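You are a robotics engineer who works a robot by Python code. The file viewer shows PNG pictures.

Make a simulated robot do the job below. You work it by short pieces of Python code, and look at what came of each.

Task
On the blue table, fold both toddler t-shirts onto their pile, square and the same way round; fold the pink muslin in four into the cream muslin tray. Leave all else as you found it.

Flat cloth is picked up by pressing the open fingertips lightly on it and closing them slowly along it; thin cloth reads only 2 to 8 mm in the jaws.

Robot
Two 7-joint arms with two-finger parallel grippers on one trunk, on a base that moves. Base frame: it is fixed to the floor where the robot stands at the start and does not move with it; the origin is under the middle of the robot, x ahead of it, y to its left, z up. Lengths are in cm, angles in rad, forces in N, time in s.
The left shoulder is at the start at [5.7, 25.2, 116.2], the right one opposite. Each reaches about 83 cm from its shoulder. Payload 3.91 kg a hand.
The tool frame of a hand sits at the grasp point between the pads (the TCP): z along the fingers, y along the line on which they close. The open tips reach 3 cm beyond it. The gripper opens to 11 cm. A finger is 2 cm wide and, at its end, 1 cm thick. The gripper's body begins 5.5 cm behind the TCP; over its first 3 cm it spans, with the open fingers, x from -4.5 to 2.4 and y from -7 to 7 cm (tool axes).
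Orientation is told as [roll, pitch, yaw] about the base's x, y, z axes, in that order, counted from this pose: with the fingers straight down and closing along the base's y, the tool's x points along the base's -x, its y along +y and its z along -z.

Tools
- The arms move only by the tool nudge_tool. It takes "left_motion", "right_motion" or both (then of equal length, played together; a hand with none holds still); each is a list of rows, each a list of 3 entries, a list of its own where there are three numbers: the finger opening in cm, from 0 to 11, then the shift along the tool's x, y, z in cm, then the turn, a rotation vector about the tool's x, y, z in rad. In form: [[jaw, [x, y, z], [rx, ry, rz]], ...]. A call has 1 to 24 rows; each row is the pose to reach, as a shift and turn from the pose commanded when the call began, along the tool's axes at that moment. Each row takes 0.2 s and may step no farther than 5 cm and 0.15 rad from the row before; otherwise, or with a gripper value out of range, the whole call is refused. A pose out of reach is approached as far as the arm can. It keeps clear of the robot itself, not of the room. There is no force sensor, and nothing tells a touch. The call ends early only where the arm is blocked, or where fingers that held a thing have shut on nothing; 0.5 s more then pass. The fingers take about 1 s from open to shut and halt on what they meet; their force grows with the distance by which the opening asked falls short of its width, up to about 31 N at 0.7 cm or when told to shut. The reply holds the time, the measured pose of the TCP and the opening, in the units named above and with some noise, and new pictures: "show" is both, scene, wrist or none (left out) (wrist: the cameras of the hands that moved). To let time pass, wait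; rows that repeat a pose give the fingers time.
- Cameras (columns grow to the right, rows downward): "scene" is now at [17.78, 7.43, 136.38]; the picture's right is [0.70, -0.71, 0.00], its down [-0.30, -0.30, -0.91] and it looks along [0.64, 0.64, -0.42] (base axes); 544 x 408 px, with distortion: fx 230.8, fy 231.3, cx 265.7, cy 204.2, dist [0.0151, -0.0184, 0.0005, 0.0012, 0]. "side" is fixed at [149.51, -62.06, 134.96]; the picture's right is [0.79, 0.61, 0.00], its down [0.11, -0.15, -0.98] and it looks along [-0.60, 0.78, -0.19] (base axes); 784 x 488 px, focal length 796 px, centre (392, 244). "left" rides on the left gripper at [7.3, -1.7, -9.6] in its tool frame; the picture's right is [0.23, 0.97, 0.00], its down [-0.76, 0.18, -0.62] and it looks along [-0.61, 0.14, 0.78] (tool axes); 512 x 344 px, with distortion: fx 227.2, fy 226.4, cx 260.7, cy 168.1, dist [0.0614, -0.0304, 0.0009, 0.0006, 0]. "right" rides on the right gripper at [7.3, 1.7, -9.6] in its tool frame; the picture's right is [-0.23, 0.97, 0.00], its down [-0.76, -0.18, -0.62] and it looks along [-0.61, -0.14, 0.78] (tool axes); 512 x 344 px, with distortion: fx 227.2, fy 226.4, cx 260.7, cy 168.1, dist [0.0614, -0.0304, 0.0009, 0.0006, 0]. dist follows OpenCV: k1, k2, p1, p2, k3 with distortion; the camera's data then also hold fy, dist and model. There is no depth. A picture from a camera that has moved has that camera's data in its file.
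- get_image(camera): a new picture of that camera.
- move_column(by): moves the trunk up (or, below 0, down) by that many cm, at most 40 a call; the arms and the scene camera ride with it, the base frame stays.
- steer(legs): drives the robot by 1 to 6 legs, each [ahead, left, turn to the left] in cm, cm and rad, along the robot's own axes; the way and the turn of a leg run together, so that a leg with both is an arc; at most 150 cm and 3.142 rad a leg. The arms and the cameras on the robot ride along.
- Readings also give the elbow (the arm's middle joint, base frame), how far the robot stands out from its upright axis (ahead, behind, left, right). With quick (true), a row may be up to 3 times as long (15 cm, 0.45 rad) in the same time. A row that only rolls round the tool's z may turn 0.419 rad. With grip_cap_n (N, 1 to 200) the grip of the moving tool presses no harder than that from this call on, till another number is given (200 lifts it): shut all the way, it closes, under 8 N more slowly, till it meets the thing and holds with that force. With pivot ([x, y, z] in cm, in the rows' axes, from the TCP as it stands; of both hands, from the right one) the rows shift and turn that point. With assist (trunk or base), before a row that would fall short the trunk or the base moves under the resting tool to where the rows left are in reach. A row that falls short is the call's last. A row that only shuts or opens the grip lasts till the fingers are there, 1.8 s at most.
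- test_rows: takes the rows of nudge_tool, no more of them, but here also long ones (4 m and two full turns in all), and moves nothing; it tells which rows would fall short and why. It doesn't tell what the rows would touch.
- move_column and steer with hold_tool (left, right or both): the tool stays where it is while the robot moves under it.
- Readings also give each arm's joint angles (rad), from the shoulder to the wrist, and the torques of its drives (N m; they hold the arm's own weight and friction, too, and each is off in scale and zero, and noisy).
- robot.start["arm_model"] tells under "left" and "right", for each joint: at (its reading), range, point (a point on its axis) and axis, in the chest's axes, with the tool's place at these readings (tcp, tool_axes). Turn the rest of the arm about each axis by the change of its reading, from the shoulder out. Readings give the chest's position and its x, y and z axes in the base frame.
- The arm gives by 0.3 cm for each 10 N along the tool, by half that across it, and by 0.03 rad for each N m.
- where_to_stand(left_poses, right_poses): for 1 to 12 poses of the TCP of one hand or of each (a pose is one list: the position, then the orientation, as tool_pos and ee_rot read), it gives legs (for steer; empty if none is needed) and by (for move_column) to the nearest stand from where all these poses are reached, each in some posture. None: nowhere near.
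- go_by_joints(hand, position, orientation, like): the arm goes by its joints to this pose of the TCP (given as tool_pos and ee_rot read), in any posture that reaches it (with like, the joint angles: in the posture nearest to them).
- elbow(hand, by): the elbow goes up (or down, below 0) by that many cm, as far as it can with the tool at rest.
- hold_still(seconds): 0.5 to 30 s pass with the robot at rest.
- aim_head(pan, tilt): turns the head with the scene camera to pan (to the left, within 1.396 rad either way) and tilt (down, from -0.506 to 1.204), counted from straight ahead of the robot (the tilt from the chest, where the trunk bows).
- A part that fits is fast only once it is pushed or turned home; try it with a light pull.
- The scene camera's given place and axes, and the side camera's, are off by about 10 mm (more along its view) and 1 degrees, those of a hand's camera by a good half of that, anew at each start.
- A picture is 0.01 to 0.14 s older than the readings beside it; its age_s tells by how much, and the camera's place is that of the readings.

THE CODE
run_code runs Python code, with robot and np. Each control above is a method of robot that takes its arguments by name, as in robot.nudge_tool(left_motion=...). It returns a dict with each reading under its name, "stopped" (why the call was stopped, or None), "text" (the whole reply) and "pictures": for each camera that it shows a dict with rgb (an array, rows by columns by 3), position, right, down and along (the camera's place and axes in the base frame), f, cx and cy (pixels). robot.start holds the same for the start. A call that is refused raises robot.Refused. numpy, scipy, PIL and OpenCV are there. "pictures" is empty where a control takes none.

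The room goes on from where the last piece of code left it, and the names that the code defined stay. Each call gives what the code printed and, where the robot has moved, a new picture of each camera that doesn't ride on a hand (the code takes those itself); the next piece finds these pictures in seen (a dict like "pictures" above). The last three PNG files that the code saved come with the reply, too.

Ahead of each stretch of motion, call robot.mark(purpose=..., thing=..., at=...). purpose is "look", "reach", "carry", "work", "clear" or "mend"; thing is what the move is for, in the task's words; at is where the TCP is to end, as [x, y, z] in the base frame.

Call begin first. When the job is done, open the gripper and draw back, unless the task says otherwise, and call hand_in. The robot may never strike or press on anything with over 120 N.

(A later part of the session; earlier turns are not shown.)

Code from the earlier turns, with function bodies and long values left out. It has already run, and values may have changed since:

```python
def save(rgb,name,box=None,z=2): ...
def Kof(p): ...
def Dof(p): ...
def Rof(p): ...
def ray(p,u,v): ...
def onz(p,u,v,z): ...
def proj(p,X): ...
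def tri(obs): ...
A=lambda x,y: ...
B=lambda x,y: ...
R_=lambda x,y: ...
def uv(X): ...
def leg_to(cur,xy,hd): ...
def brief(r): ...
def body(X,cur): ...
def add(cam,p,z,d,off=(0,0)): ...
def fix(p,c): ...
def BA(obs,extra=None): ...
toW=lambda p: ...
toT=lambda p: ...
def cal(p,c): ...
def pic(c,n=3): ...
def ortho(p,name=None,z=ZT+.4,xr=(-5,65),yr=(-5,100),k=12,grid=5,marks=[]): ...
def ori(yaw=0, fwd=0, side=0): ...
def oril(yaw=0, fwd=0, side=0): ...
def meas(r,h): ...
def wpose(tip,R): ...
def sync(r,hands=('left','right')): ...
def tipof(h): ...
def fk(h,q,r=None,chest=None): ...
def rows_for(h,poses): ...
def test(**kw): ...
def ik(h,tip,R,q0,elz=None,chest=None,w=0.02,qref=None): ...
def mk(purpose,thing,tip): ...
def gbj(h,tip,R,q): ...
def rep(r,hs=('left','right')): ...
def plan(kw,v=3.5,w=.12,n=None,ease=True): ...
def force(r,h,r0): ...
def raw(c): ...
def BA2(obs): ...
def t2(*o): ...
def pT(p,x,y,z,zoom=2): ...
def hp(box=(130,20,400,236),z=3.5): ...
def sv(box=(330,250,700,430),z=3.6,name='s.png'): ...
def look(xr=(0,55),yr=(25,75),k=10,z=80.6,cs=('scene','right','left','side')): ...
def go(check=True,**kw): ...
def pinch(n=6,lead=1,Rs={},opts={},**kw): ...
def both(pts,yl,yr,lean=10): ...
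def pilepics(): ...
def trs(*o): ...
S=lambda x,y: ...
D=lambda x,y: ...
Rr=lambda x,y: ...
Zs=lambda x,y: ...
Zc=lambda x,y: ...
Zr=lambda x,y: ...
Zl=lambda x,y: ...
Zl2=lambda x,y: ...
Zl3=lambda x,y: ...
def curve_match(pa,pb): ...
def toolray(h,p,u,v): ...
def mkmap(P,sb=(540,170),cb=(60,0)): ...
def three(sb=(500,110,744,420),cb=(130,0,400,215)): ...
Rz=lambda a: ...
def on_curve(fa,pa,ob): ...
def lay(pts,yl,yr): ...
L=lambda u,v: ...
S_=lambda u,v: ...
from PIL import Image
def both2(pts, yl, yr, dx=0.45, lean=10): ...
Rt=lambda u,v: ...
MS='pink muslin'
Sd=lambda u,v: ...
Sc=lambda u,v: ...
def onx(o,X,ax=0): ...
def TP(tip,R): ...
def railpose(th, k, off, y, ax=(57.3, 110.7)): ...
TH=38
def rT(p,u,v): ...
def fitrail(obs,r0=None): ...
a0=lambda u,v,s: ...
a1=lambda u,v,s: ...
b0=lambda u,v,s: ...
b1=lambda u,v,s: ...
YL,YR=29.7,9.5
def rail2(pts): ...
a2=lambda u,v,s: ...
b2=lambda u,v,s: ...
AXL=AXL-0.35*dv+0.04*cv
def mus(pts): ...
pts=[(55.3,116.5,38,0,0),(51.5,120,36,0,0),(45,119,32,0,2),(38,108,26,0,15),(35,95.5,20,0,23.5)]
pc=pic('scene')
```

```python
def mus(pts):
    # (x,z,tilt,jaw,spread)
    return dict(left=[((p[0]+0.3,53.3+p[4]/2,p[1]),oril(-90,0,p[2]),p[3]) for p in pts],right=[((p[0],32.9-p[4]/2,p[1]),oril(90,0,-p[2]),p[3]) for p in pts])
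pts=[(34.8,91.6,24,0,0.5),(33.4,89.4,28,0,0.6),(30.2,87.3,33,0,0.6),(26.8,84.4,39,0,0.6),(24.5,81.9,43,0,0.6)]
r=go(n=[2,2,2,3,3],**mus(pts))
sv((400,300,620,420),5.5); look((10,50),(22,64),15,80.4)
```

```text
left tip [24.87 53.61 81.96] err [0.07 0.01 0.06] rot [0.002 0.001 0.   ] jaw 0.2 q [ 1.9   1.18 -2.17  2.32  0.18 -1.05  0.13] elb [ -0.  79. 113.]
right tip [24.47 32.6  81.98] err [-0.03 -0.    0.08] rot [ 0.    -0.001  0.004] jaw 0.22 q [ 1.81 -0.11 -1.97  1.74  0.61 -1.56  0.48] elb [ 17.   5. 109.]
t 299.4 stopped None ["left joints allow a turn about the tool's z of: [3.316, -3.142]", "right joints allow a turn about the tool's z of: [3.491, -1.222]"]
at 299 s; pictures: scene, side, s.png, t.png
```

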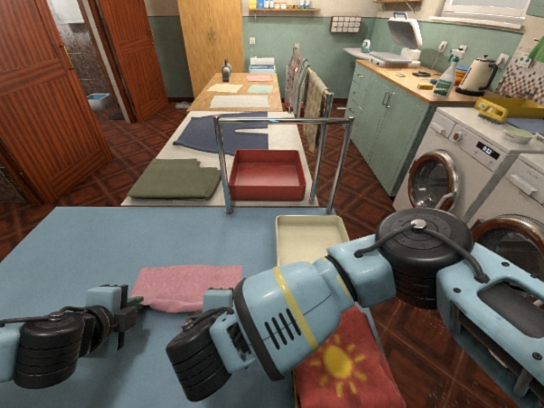

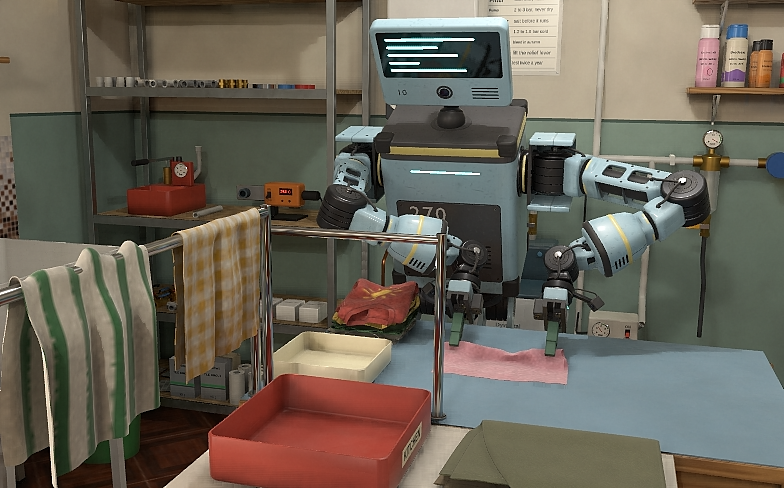

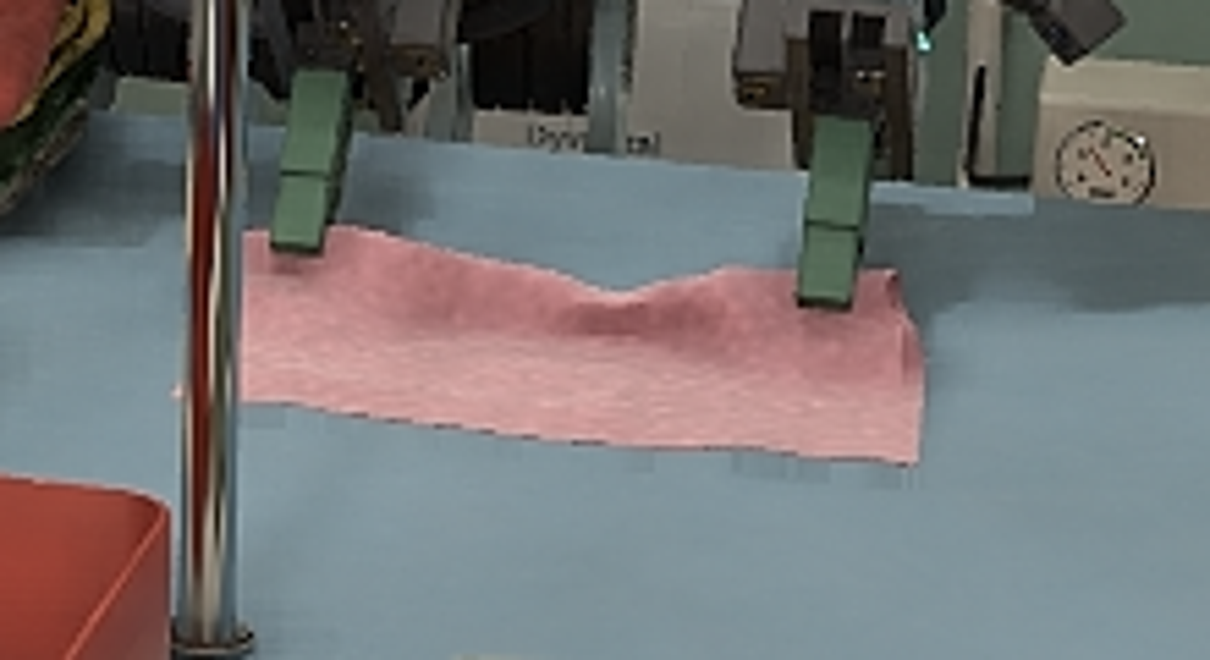

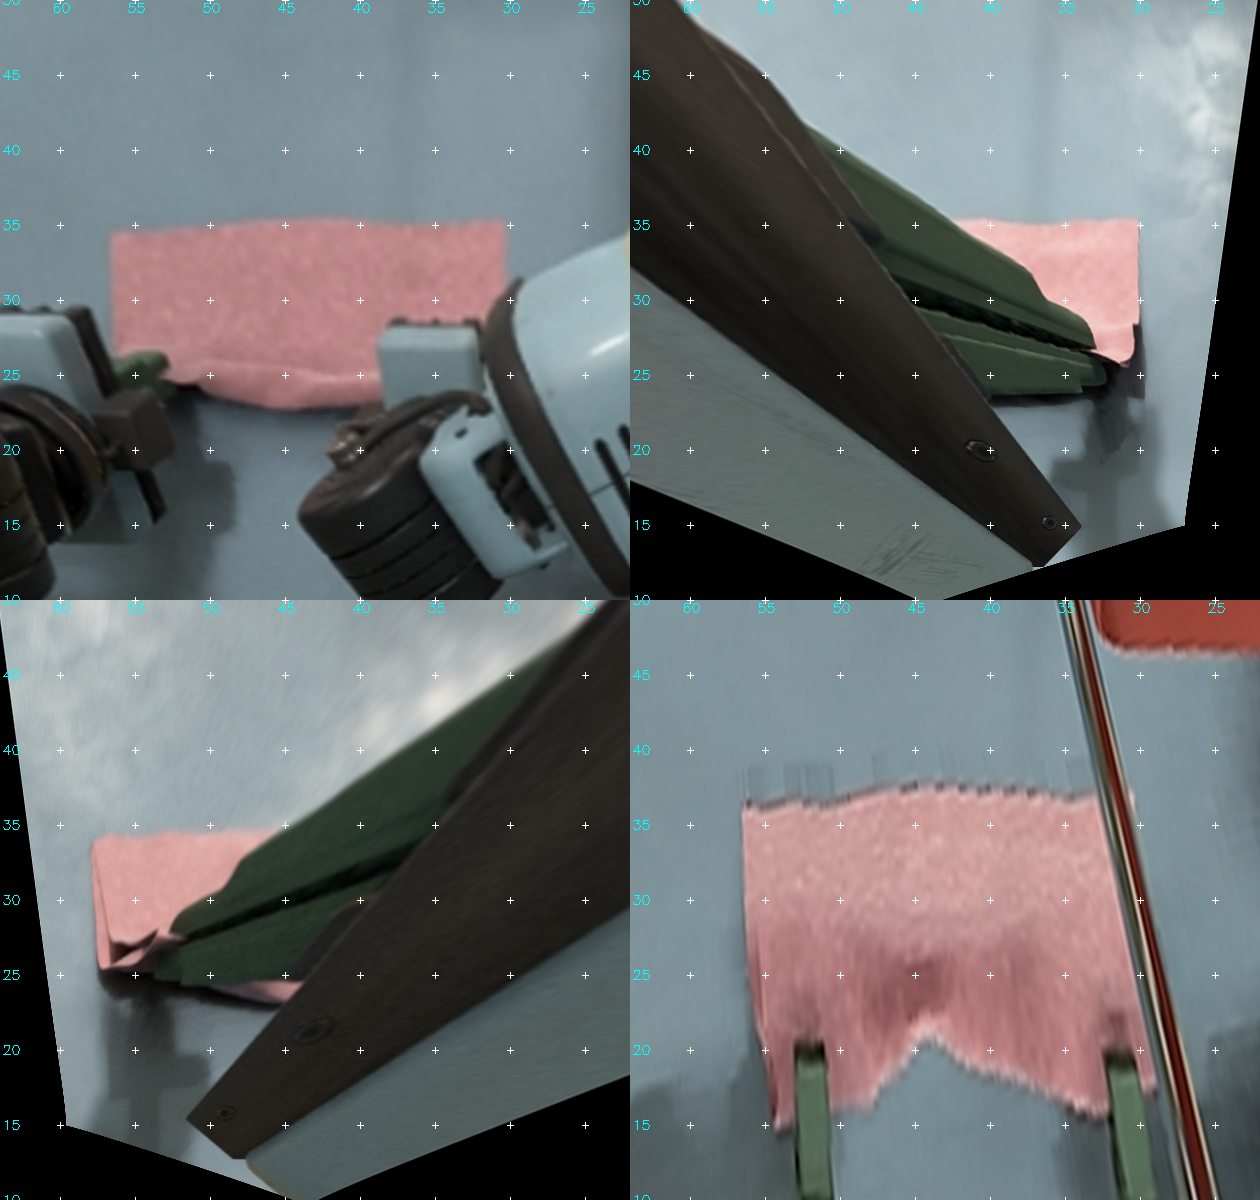

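```python
rel=mus([(23.7,81.6,43,0,0.6),(23.4,81.7,39,2.2,0.6),(21.5,81.2,22,2.2,0.6),(19.0,80.8,8,2.2,0.6),(18.8,86,4,2.4,0.6)])
Lq=[((30,50,89),oril(-135,5),2.6),((36,41,88.5),oril(-172,9),2.8),((34.2,32.4,86.0),oril(-180,10),3.0)]
Rq=[((19,32.3,88),oril(40,4),2.6),((22,32,87.5),oril(5,9),2.8),((23.3,31.8,86.0),oril(0,10),3.0)]
go(left=rel['left']+Lq,right=rel['right']+Rq,dry=True)
mk('clear',MS,(18.8,53.6,86))
r=go(n=[1,2,3,3,3],quiet=True,**rel)
sv((400,300,620,420),5.5); look((10,50),(22,64),15,80.4)
```

```text
24 rows: every row is in reach
at 302 s; pictures: scene, side, s.png, t.png
```

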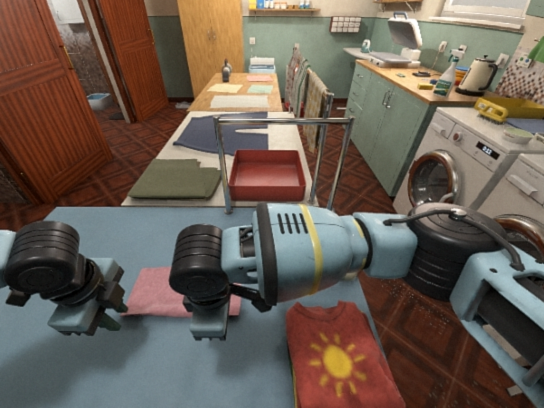

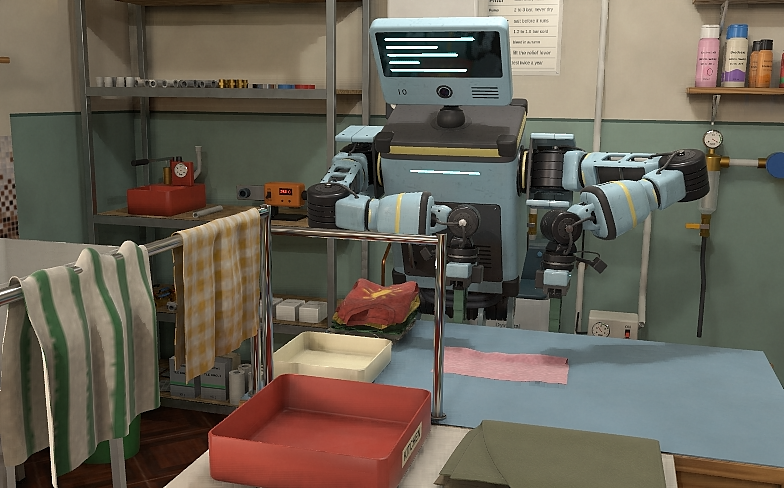

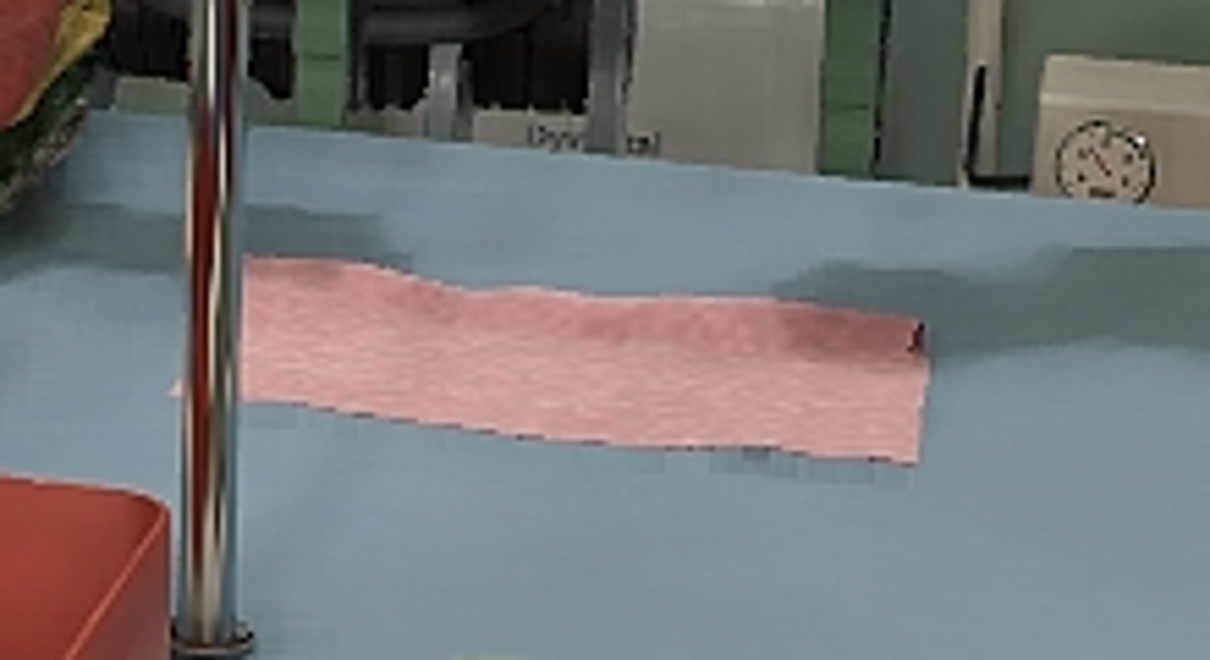

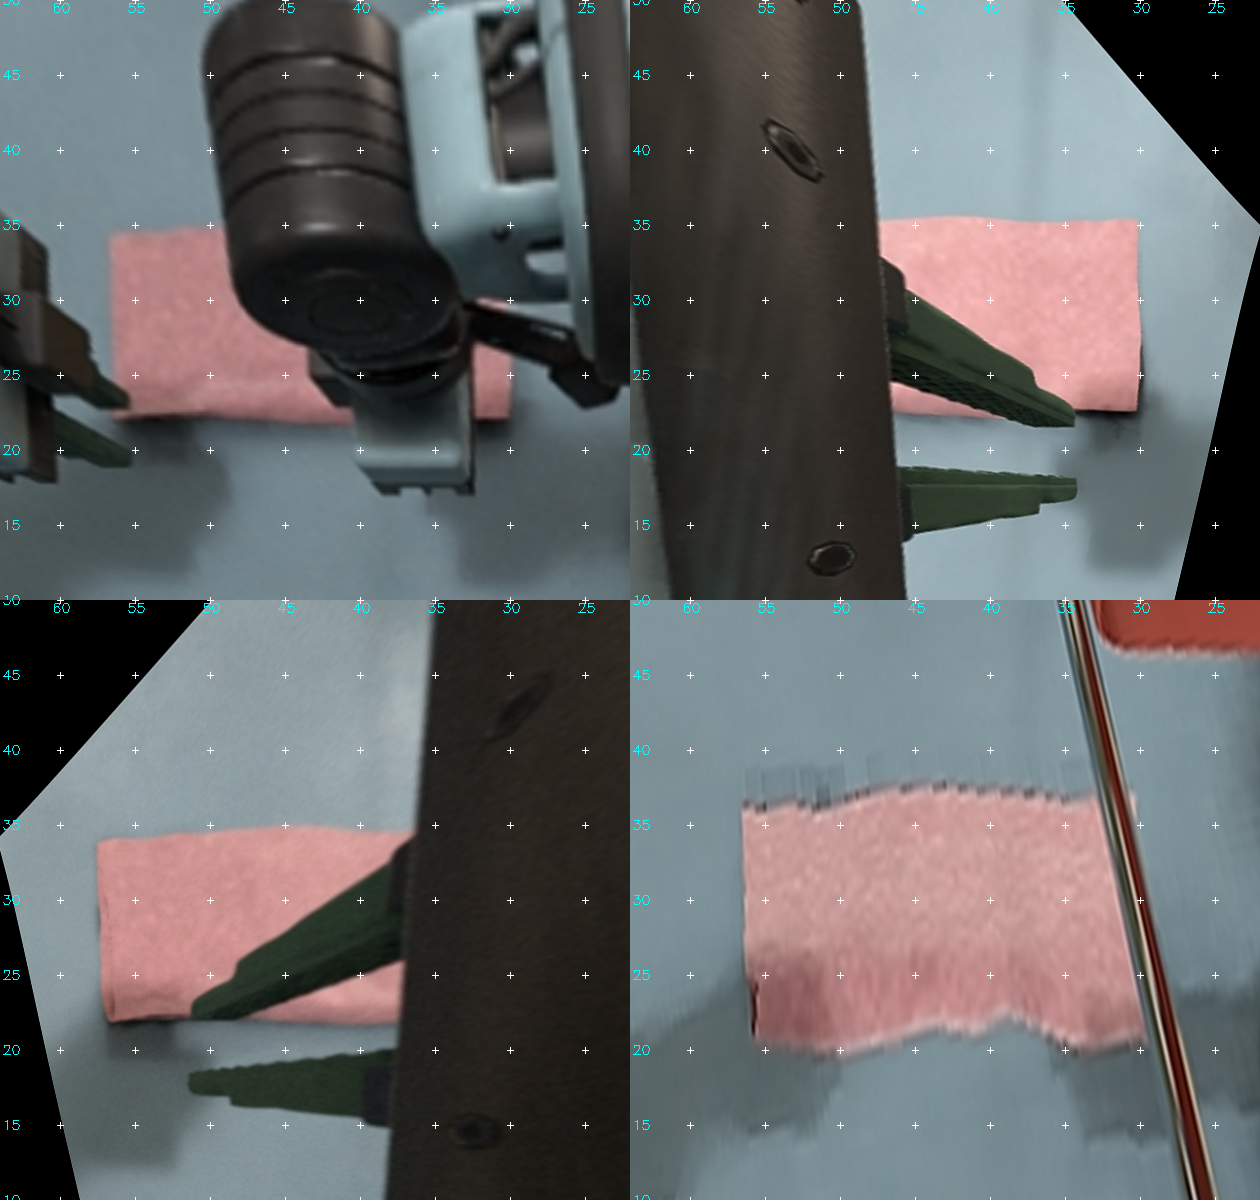

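```python
mk('reach',MS,(28.4,55.5,80.0))
Lq=[((23,55,87.5),oril(-45,0),2.8),((28.4,55.6,84.5),ori(0),3.0)]
Rq=[((20,24,96),oril(50,6),3.0),((24,6,100),oril(5,14),4.0)]
r=go(left=Lq,right=Rq,n=[5,6])
pl=pic('left',6)
a=ortho(pl,None,80.1,(20,37),(48,62),60,grid=2); Image.fromarray(np.array(a)).save('t.png')
save(pl['rgb'],'l.png',(150,0,370,220),4.5)
```

```text
left tip [28.44 55.65 84.49] err [ 0.04  0.05 -0.01] rot [-0.004  0.002 -0.003] jaw 2.83 q [ 2.12  0.95 -2.04  1.77  1.57 -1.2   0.8 ] elb [  6.  74. 118.]
right tip [ 23.99   5.92 100.05] err [-0.01 -0.08  0.05] rot [-0.003  0.001 -0.   ] jaw 3.92 q [ 1.9   0.79 -1.29  2.18  1.4  -1.72  1.25] elb [ 10. -23. 115.]
t 305.6 stopped None ["left joints allow a turn about the tool's z of: [3.665, -2.094]", "right joints allow a turn about the tool's z of: [1.745, -4.189]"]
at 306 s; pictures: scene, side, t.png, l.png
```

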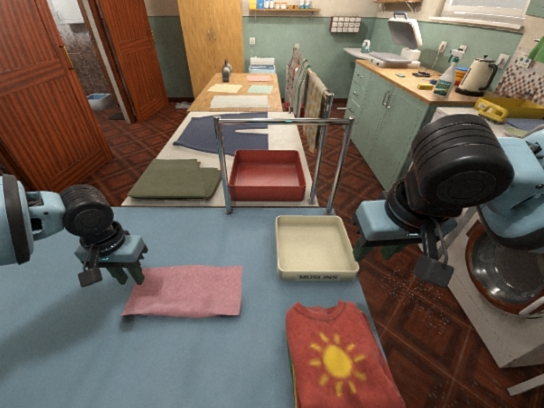

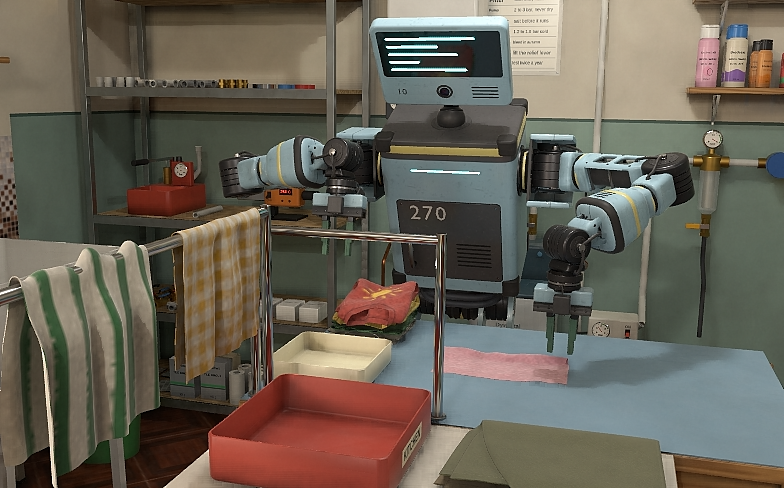

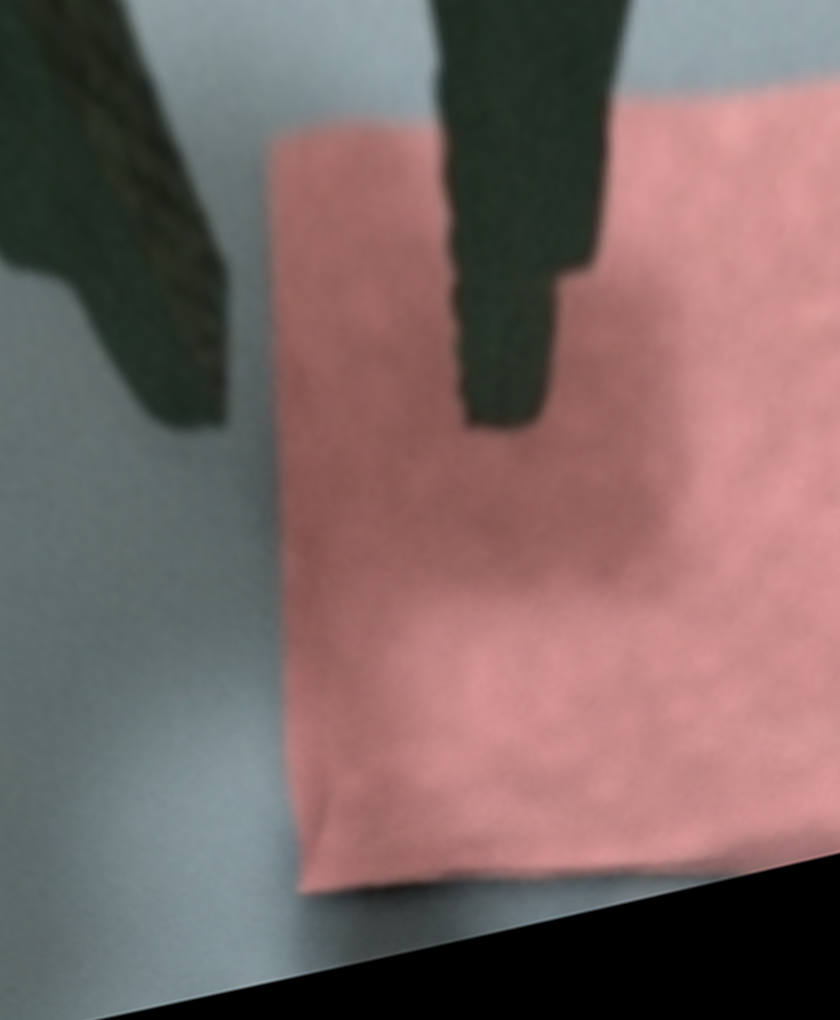

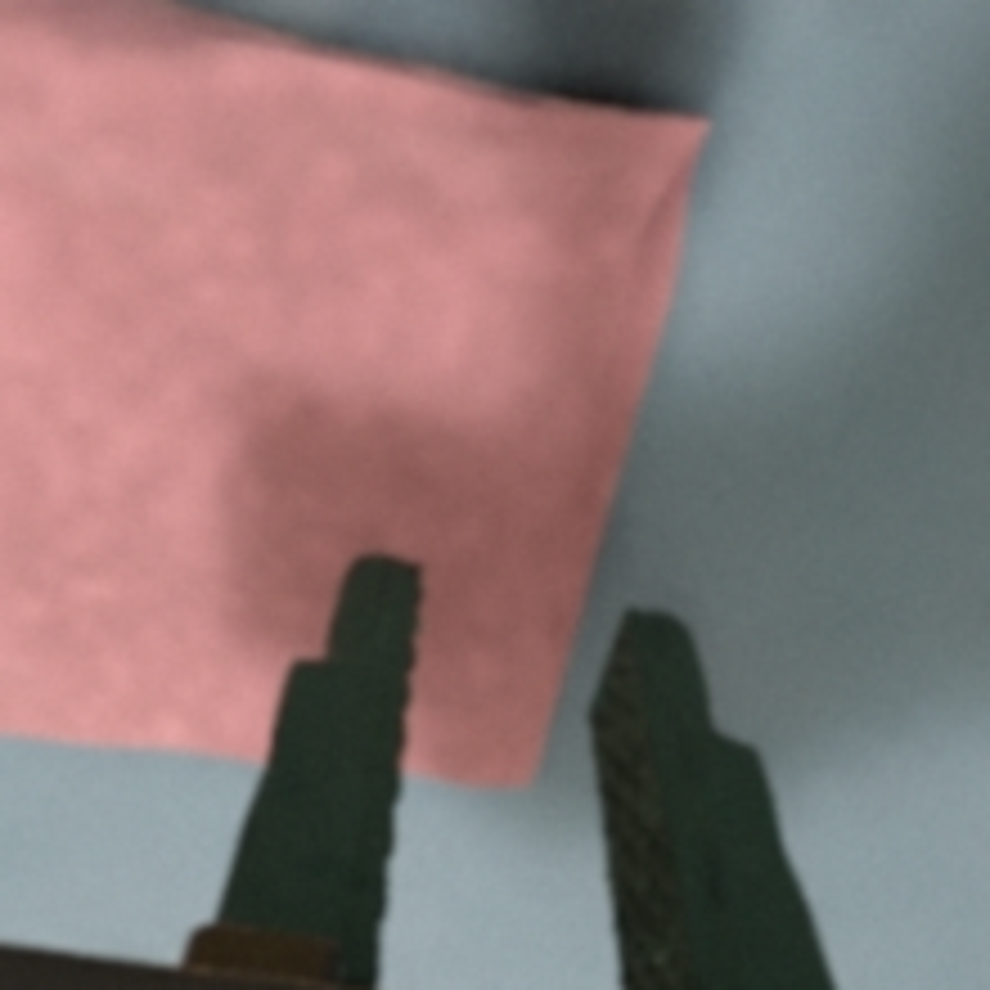

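```python
r=go(left=[((28.8,55.35,81.8),ori(0,0,-2),3.1),((28.8,55.3,79.8),ori(0,0,-2),3.1)],n=[2,2])
pl=pic('left',4); save(pl['rgb'],'l.png',(170,50,350,200),6)
```

```text
left tip [28.9  55.26 80.28] err [ 0.1  -0.04  0.48] rot [ 0.005 -0.004 -0.001] jaw 3.14 q [ 2.05  0.91 -2.07  1.71  1.56 -1.09  0.78] elb [  7.  73. 116.]
t 306.9 stopped None ["left joints allow a turn about the tool's z of: [3.665, -2.094]"]
at 307 s; pictures: scene, side, l.png
```

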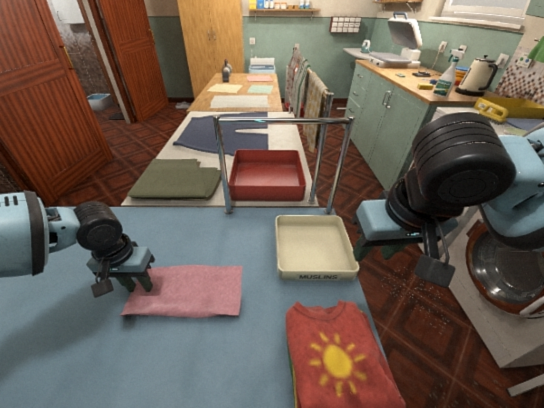

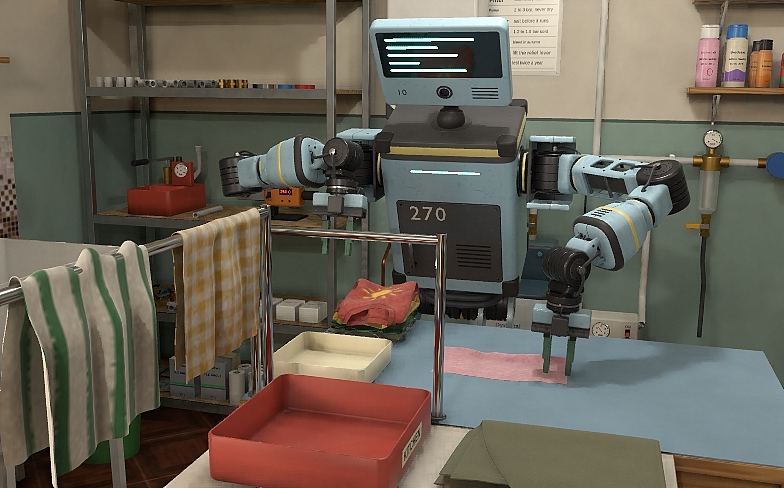

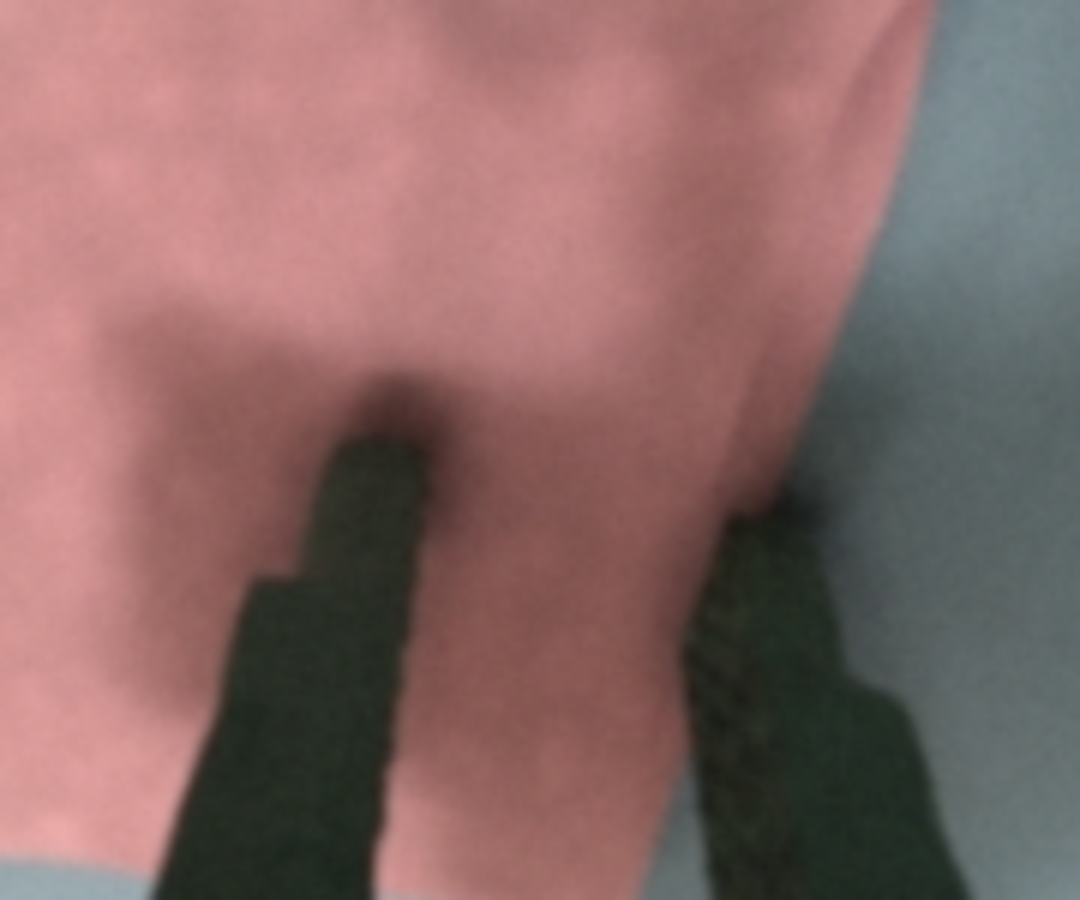

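```python
r=pinch(n=8,left=(28.8,54.1,80.05),Rs={'left':ori(0,0,-4)})
pl=pic('left',4); save(pl['rgb'],'l.png',(170,30,350,200),6); sv((500,320,620,400),9)
```

```text
left tip [28.92 54.15 80.25] err [0.12 0.05 0.2 ] rot [ 0.004 -0.005 -0.001] jaw 0.0 q [ 2.04  0.91 -2.05  1.71  1.58 -1.07  0.78] elb [  7.  73. 116.]
t 308.9 stopped None ["left joints allow a turn about the tool's z of: [3.665, -2.094]"]
at 309 s; pictures: scene, side, l.png, s.png
```

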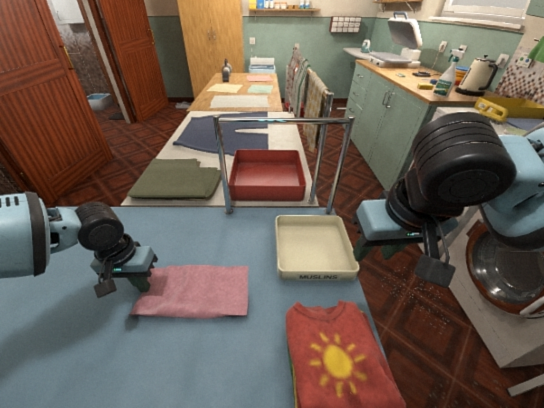

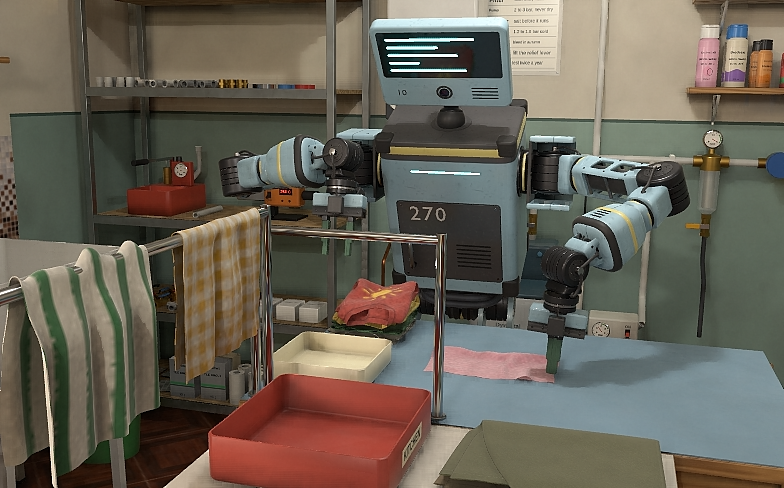

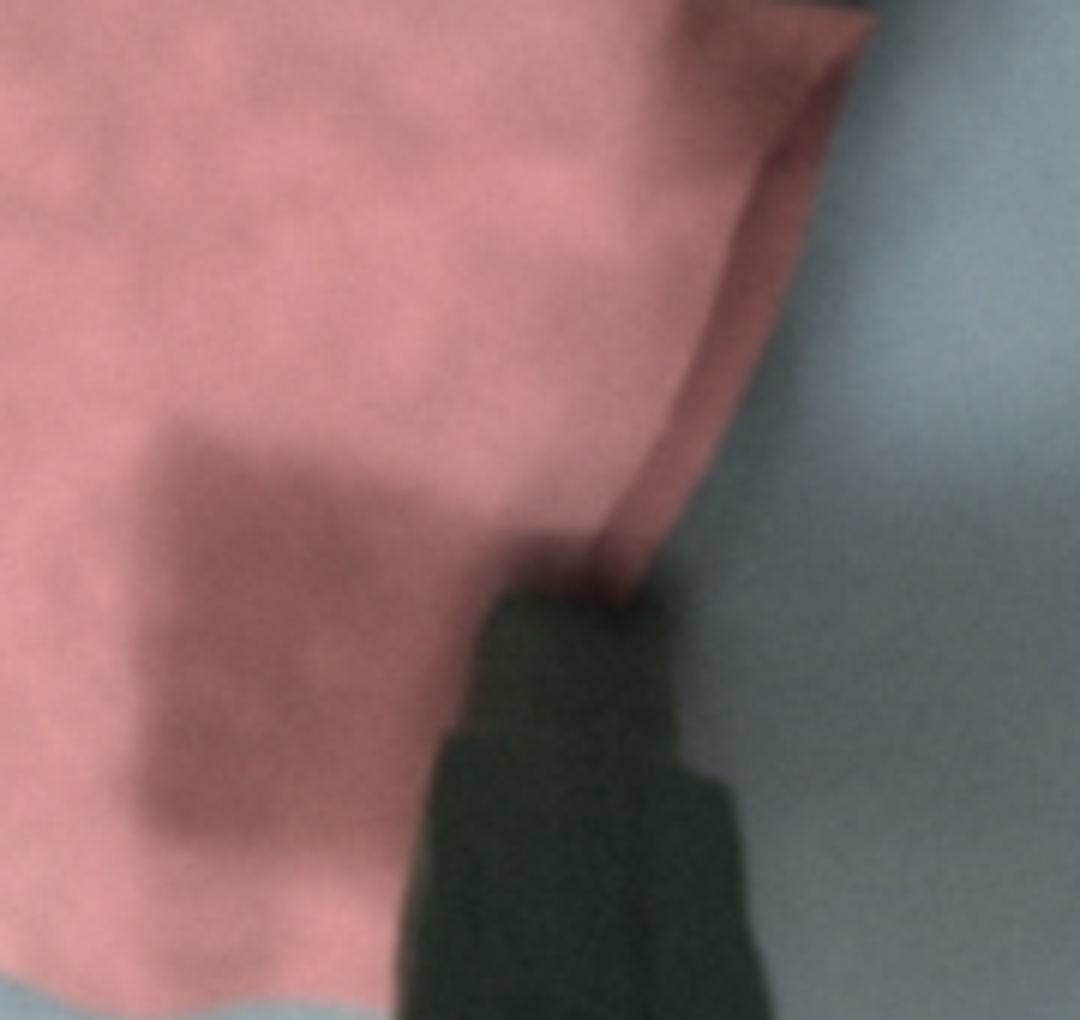

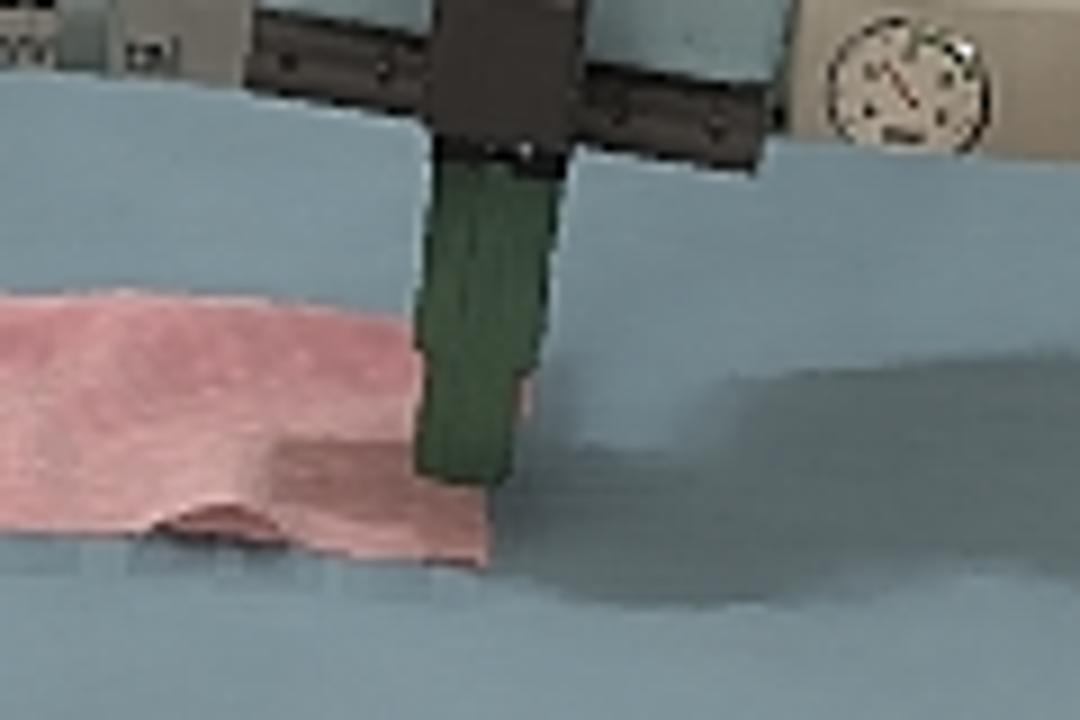

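```python
mk('mend',MS,(28.8,52.4,79.8))
r=go(left=[((28.8,53.9,81.2),ori(0,0,-2),0.6),((28.8,52.4,81.2),ori(0,0,-0.4),3.6),((28.8,52.35,79.75),ori(0,0,-0.4),3.6)],n=[1,3,2])
pl=pic('left',4); save(pl['rgb'],'l.png',(170,30,350,200),6)
def avgerr(h,n=8):
    E=[]
    for i in range(n):
        q=robot.get_image(camera=h); p,Rm=meas(q,h); E.append(np.r_[p+3*Rm[:,2],np.degrees(np.arcsin(Rm[2,1]))])
    return np.round(np.mean(E,0),3),np.round(np.std(E,0),3)
try: print(avgerr('left'))
except Exception as e: print(e)
```

```text
left tip [28.89 52.33 80.27] err [ 0.09 -0.02  0.52] rot [ 0.007 -0.007  0.001] jaw 3.61 q [ 2.06  0.84 -2.08  1.73  1.54 -1.1   0.89] elb [  9.  72. 116.]
t 310.5 stopped None ["left joints allow a turn about the tool's z of: [3.84, -2.094]"]
'left_tool_pos'
at 310 s; pictures: scene, side, l.png
```

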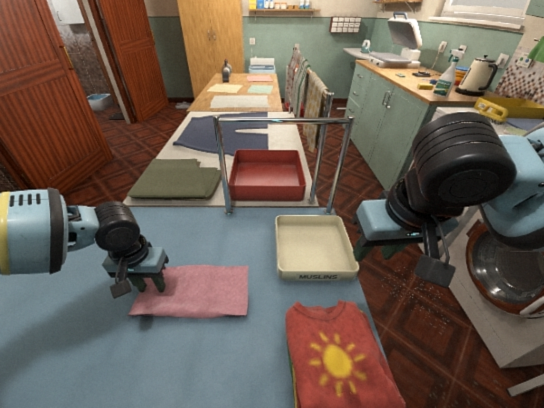

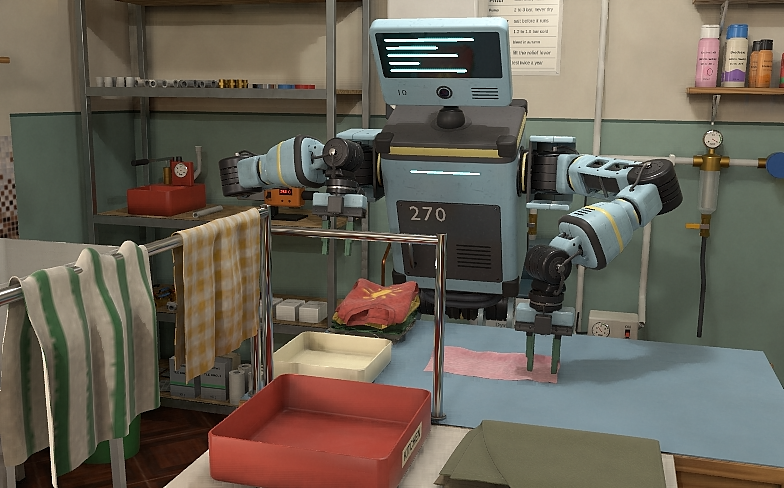

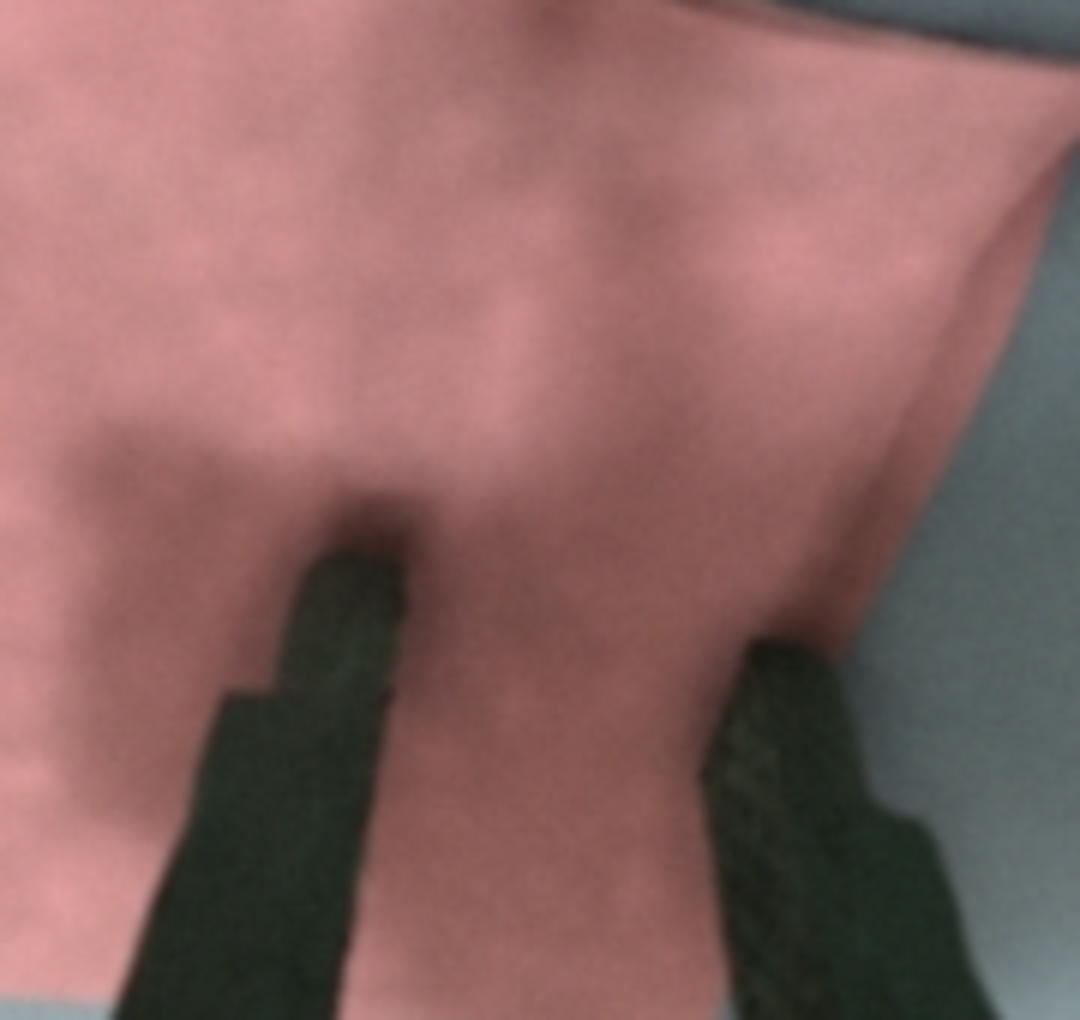

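```python
r=go(left=[((28.8,51.95,79.8),ori(0,0,-0.4),2.4)],n=[3],ease=False)
pl=pic('left',4); save(pl['rgb'],'l.png',(170,30,350,200),6); sv((500,320,620,400),9)
```

```text
left tip [28.96 52.11 80.26] err [0.16 0.16 0.46] rot [ 0.005 -0.007  0.002] jaw 2.41 q [ 2.06  0.83 -2.08  1.73  1.53 -1.1   0.9 ] elb [  9.  72. 116.]
t 311.3 stopped None ["left joints allow a turn about the tool's z of: [3.84, -2.094]"]
at 311 s; pictures: scene, side, l.png, s.png
```

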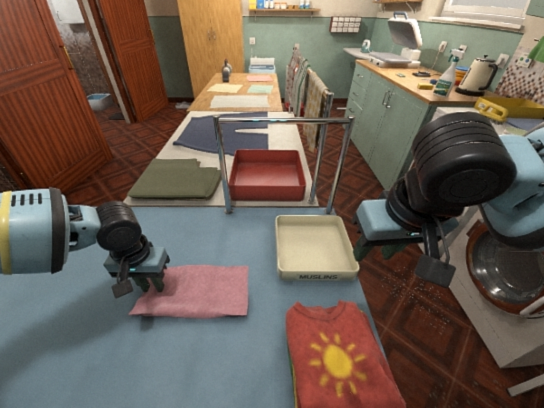

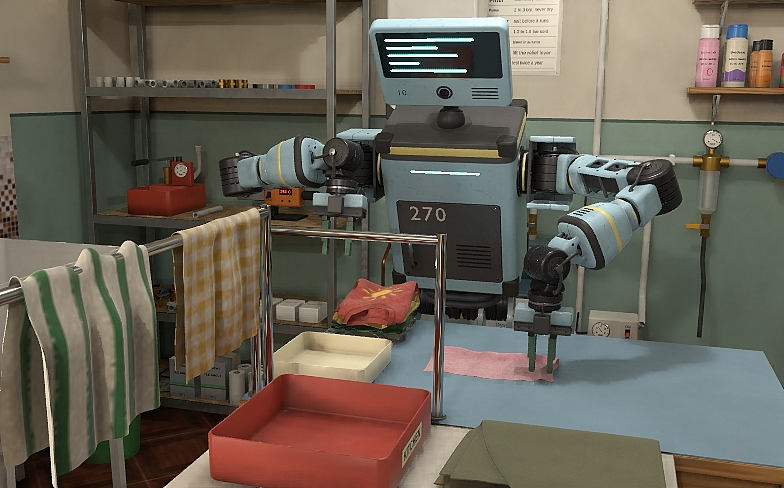

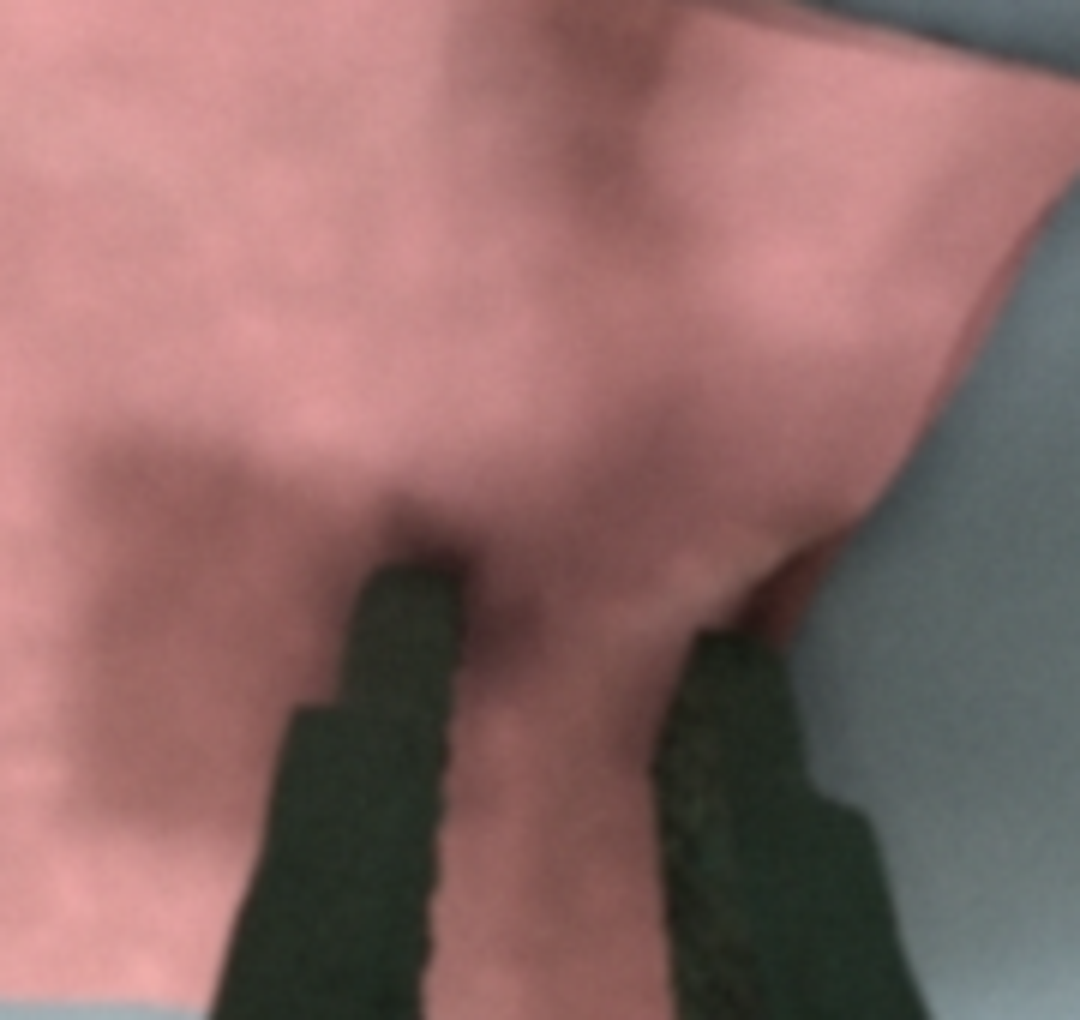

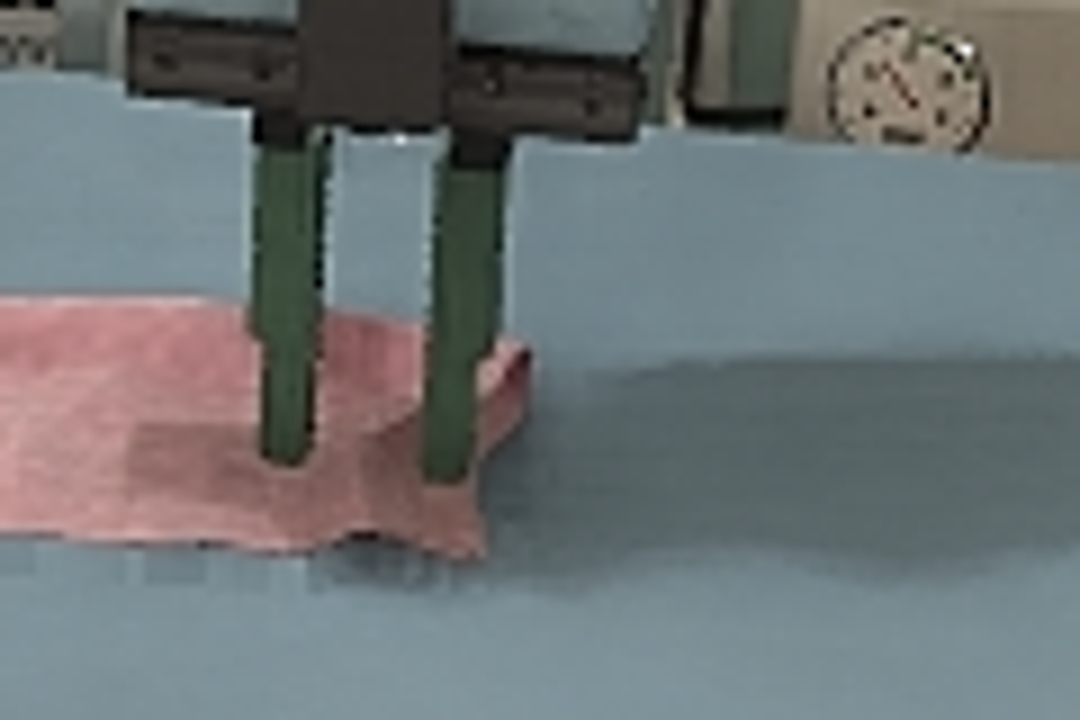

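```python
r=pinch(n=6,lead=0,left=(28.8,51.2,79.85))
pl=pic('left',4); save(pl['rgb'],'l.png',(170,30,350,200),6); sv((500,320,620,400),9)
```

```text
left tip [28.98 51.27 80.26] err [0.18 0.07 0.41] rot [ 0.007 -0.007  0.004] jaw 0.45 q [ 2.06  0.82 -2.08  1.73  1.53 -1.1   0.92] elb [ 10.  71. 116.]
t 312.9 stopped None ["left joints allow a turn about the tool's z of: [3.84, -2.094]"]
at 313 s; pictures: scene, side, l.png, s.png
```

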